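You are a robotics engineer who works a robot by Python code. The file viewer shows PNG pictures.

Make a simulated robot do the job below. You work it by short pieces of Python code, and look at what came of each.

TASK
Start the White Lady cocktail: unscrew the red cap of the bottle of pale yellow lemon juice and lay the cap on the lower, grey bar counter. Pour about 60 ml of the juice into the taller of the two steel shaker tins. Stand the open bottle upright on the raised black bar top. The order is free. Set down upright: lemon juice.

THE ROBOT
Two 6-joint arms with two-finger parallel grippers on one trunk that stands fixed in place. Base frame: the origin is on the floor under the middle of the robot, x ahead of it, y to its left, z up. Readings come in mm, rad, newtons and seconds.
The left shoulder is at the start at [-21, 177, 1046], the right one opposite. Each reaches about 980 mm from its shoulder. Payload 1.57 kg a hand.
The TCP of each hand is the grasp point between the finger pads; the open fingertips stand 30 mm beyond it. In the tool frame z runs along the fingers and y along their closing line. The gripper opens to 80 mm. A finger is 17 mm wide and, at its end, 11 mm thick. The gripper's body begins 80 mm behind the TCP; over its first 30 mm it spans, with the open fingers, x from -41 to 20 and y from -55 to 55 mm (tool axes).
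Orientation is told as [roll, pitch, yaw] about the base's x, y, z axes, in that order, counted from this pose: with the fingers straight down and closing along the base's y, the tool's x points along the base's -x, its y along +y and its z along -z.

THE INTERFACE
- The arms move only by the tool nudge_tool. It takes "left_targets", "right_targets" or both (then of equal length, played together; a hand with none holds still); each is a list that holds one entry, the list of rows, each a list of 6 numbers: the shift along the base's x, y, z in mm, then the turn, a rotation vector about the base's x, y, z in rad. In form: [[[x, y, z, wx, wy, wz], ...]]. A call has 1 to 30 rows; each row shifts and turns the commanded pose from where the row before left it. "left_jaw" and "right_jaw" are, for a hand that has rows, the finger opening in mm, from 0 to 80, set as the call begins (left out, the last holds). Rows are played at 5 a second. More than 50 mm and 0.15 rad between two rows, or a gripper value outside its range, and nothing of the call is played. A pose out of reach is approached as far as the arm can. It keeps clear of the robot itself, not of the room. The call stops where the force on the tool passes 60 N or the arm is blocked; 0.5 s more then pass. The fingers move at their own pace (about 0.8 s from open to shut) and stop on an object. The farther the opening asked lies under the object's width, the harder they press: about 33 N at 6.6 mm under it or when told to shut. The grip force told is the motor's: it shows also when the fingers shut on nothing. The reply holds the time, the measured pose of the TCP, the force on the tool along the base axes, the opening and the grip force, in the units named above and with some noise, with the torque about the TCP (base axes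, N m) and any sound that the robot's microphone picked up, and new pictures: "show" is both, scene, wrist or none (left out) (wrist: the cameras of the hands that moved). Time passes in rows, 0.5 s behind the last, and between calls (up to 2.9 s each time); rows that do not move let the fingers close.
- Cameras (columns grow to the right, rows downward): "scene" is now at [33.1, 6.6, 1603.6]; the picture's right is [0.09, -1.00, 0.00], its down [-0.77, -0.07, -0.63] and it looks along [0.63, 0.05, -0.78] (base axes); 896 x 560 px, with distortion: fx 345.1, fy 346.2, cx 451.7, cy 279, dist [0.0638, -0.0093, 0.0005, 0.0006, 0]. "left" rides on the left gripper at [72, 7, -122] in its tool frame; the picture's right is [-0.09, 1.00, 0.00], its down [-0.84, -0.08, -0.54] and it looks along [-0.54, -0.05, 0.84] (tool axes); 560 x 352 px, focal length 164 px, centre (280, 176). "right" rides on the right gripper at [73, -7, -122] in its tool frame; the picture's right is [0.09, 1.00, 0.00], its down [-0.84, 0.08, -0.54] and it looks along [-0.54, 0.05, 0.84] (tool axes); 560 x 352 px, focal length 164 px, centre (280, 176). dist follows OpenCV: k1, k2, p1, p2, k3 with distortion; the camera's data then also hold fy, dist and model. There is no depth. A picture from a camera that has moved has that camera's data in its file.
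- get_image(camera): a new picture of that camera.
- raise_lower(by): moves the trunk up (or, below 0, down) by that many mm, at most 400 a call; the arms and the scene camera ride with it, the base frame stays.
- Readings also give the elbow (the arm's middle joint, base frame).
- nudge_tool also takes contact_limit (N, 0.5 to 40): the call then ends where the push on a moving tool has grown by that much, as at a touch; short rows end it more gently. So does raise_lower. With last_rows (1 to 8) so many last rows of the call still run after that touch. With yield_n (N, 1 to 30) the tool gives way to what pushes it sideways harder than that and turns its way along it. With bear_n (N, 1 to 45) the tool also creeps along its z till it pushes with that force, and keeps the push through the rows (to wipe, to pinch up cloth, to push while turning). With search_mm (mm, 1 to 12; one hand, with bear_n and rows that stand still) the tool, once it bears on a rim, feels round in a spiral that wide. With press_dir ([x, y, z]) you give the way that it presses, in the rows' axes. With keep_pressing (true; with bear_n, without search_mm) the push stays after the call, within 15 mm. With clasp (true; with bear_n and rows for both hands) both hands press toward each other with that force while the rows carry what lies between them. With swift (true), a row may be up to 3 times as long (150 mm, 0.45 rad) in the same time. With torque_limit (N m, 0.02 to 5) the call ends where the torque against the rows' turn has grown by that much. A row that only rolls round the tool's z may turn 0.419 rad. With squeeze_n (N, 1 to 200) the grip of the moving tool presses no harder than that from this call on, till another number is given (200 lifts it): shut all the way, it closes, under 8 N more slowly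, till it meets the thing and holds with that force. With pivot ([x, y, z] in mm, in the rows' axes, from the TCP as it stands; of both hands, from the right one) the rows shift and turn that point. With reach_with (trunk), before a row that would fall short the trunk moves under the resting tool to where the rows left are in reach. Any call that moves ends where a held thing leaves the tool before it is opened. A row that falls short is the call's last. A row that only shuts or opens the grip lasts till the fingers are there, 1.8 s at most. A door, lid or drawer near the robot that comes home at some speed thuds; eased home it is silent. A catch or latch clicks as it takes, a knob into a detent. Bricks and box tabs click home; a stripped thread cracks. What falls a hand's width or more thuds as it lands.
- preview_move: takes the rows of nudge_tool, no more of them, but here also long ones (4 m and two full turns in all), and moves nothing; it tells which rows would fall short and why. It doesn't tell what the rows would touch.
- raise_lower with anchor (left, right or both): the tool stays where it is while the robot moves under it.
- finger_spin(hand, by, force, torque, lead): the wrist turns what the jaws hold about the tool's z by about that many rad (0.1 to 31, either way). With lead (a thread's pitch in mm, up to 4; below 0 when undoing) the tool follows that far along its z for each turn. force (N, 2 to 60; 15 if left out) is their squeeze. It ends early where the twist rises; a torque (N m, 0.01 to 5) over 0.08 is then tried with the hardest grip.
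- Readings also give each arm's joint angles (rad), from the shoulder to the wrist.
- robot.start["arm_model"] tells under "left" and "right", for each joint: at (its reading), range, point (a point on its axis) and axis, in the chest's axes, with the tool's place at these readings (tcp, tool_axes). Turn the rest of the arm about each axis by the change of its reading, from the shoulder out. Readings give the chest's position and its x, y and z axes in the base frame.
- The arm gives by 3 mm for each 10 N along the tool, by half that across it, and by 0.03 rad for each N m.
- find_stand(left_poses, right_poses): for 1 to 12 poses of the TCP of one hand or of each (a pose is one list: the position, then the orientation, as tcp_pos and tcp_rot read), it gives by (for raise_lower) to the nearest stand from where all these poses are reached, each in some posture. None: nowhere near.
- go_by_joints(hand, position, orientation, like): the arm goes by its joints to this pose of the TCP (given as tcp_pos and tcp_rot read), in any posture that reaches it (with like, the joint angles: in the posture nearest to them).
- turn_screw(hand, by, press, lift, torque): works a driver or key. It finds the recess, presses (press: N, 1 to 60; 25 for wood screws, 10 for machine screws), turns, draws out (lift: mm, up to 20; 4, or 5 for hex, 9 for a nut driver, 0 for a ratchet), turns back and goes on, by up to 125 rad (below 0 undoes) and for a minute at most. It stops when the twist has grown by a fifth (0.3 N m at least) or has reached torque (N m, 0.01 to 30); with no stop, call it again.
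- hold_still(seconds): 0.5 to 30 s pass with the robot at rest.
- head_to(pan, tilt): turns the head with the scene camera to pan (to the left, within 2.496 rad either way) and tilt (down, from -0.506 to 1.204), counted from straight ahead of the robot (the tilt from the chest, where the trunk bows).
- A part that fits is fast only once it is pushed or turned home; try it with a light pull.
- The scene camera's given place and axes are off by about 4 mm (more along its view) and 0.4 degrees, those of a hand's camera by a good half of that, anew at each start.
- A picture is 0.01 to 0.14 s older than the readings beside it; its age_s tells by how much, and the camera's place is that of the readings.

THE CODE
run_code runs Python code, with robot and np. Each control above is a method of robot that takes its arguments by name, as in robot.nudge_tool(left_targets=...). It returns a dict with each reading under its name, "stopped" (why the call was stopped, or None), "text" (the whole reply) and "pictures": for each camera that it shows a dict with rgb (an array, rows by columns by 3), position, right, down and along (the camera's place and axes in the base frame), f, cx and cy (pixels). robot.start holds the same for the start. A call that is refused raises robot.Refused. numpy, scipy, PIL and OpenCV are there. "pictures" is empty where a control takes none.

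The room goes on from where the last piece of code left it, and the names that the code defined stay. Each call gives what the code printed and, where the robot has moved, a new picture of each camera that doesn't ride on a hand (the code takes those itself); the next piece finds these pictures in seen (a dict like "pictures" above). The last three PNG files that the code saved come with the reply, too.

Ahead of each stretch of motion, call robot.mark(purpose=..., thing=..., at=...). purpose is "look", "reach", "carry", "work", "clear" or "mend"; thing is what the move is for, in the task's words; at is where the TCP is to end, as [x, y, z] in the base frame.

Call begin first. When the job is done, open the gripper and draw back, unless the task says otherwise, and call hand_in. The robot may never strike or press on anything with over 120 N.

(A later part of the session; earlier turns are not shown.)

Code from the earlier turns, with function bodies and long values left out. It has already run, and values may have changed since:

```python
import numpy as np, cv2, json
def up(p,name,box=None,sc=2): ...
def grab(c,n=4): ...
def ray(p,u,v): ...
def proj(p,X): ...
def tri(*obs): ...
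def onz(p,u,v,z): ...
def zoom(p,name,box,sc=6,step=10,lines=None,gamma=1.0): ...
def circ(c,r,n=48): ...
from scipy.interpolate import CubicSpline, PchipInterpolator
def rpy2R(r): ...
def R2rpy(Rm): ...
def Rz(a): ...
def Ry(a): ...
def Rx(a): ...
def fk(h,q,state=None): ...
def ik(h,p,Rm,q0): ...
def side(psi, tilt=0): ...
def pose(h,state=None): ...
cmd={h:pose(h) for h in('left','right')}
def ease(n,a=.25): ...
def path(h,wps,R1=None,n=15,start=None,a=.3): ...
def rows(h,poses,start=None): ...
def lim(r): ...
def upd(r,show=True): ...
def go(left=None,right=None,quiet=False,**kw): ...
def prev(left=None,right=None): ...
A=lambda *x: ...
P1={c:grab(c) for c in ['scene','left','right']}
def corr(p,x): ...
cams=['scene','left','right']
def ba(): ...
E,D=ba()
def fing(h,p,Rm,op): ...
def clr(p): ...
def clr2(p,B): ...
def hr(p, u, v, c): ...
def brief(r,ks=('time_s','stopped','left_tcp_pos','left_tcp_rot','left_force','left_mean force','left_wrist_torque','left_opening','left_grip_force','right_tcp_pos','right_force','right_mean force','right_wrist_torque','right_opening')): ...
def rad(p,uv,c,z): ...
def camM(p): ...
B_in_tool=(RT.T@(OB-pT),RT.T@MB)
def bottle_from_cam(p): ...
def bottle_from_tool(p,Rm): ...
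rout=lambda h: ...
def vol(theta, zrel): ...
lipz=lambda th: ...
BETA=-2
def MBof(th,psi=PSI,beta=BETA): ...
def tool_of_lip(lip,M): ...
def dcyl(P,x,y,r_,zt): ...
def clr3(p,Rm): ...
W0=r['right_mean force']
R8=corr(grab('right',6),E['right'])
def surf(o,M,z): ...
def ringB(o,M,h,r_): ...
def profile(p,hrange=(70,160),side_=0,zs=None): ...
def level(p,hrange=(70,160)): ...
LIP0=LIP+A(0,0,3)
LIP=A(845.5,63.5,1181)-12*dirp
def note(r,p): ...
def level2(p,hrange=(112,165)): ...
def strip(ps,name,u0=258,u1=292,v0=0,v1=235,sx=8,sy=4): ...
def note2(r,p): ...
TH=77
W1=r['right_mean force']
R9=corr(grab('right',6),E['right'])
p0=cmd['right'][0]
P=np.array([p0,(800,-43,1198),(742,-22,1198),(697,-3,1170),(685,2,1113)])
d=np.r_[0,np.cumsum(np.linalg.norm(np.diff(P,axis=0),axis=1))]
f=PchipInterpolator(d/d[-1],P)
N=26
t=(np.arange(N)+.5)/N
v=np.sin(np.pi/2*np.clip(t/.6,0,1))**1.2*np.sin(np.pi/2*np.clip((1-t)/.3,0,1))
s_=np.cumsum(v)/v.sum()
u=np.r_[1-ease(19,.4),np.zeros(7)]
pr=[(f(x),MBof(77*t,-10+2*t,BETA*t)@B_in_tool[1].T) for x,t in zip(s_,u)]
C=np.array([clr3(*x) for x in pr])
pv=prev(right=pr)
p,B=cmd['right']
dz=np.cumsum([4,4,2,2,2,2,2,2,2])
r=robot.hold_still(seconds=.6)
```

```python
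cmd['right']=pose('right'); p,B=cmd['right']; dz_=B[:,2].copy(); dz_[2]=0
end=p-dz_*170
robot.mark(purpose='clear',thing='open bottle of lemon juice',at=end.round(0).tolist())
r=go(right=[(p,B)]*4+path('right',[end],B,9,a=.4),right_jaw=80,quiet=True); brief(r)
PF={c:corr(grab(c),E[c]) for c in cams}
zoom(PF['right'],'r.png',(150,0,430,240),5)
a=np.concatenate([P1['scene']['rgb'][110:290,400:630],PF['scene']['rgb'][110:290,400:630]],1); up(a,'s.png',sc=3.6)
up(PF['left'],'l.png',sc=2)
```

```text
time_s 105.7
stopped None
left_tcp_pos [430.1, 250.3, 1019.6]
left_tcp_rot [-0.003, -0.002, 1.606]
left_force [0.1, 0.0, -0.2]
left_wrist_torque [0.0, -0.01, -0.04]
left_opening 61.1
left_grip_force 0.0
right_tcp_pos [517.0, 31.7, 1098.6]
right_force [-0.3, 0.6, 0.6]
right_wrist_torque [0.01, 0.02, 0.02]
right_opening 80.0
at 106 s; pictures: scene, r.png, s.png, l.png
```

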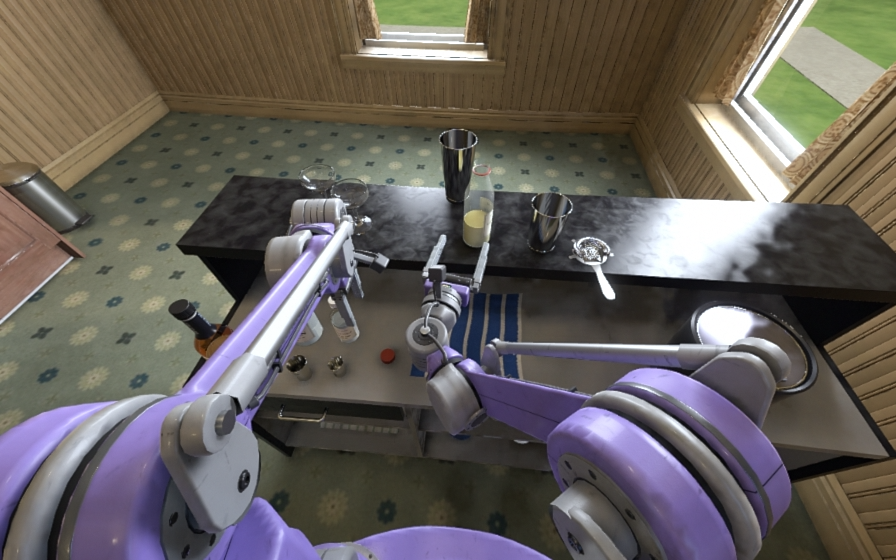

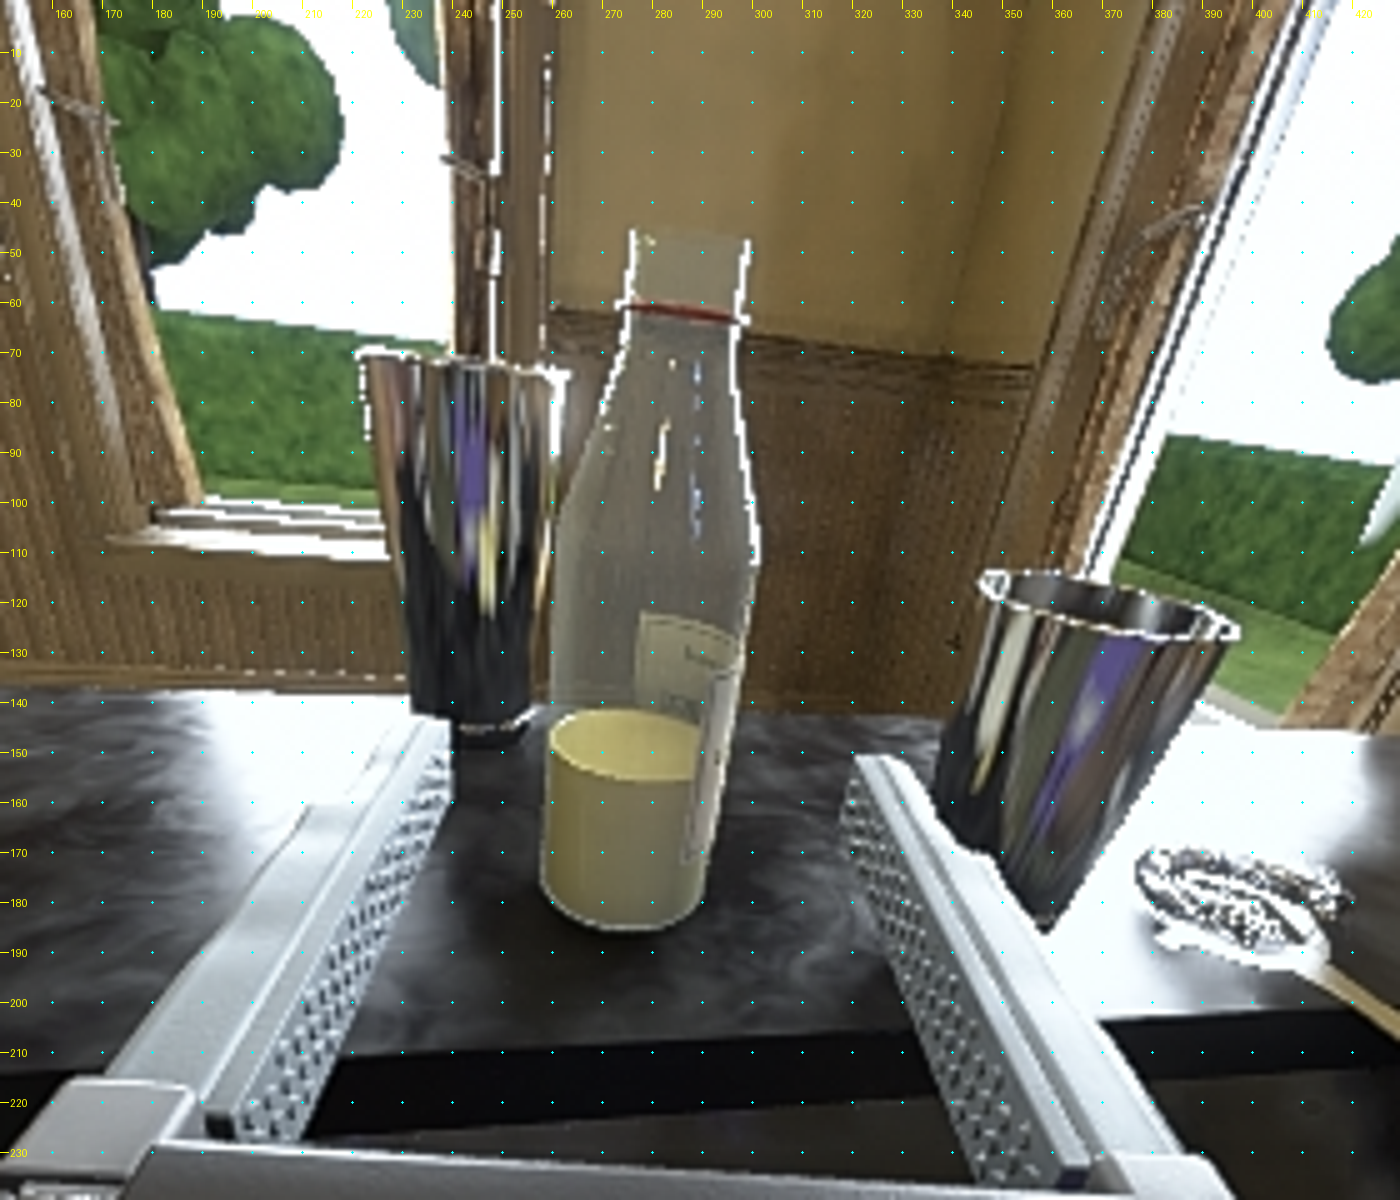

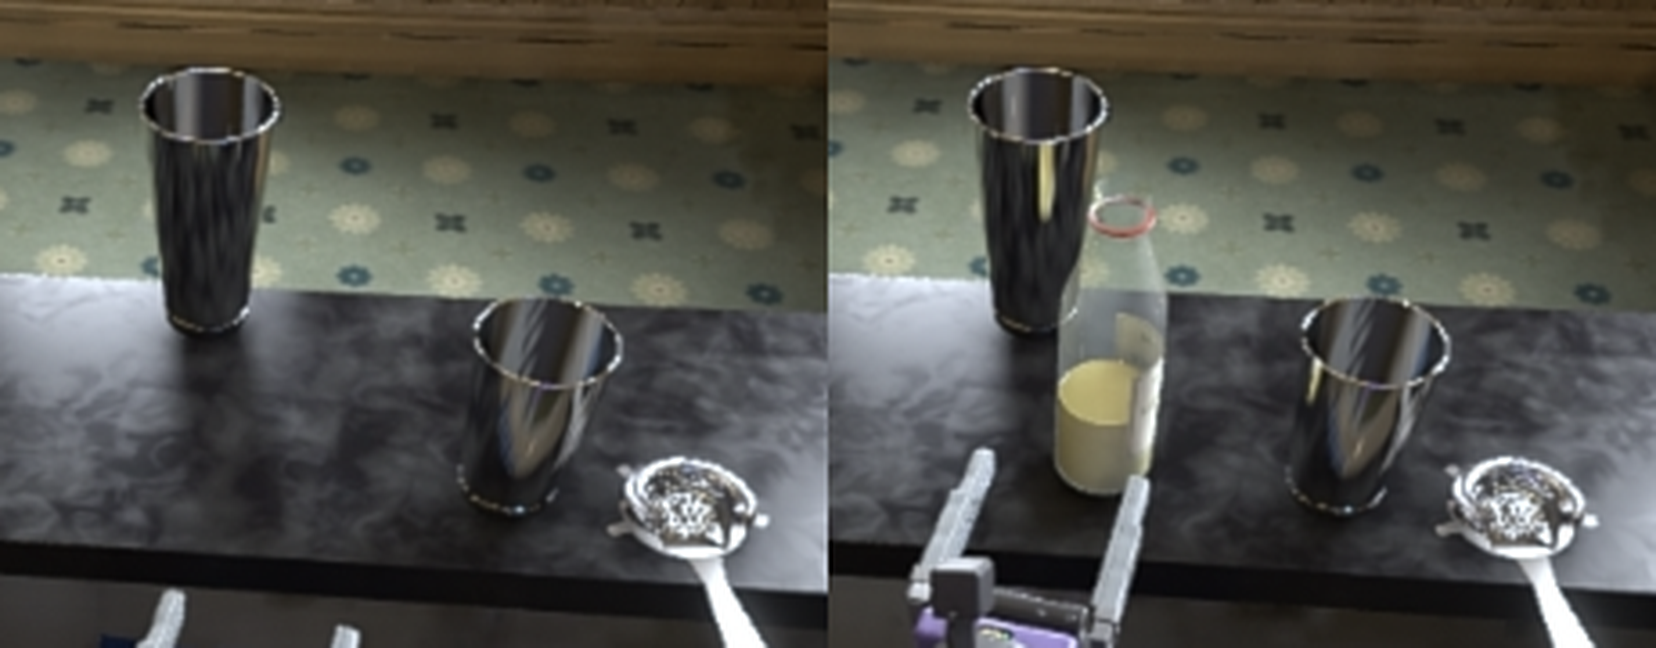

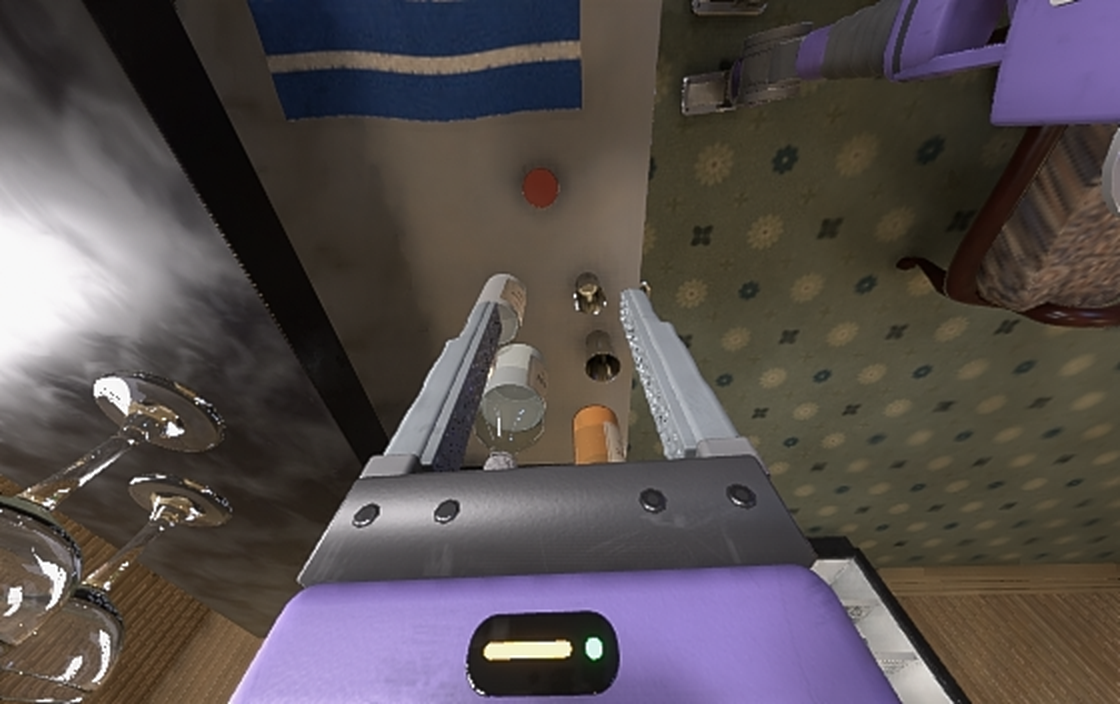

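Request:
hand_in()

```text
Handed in.
```

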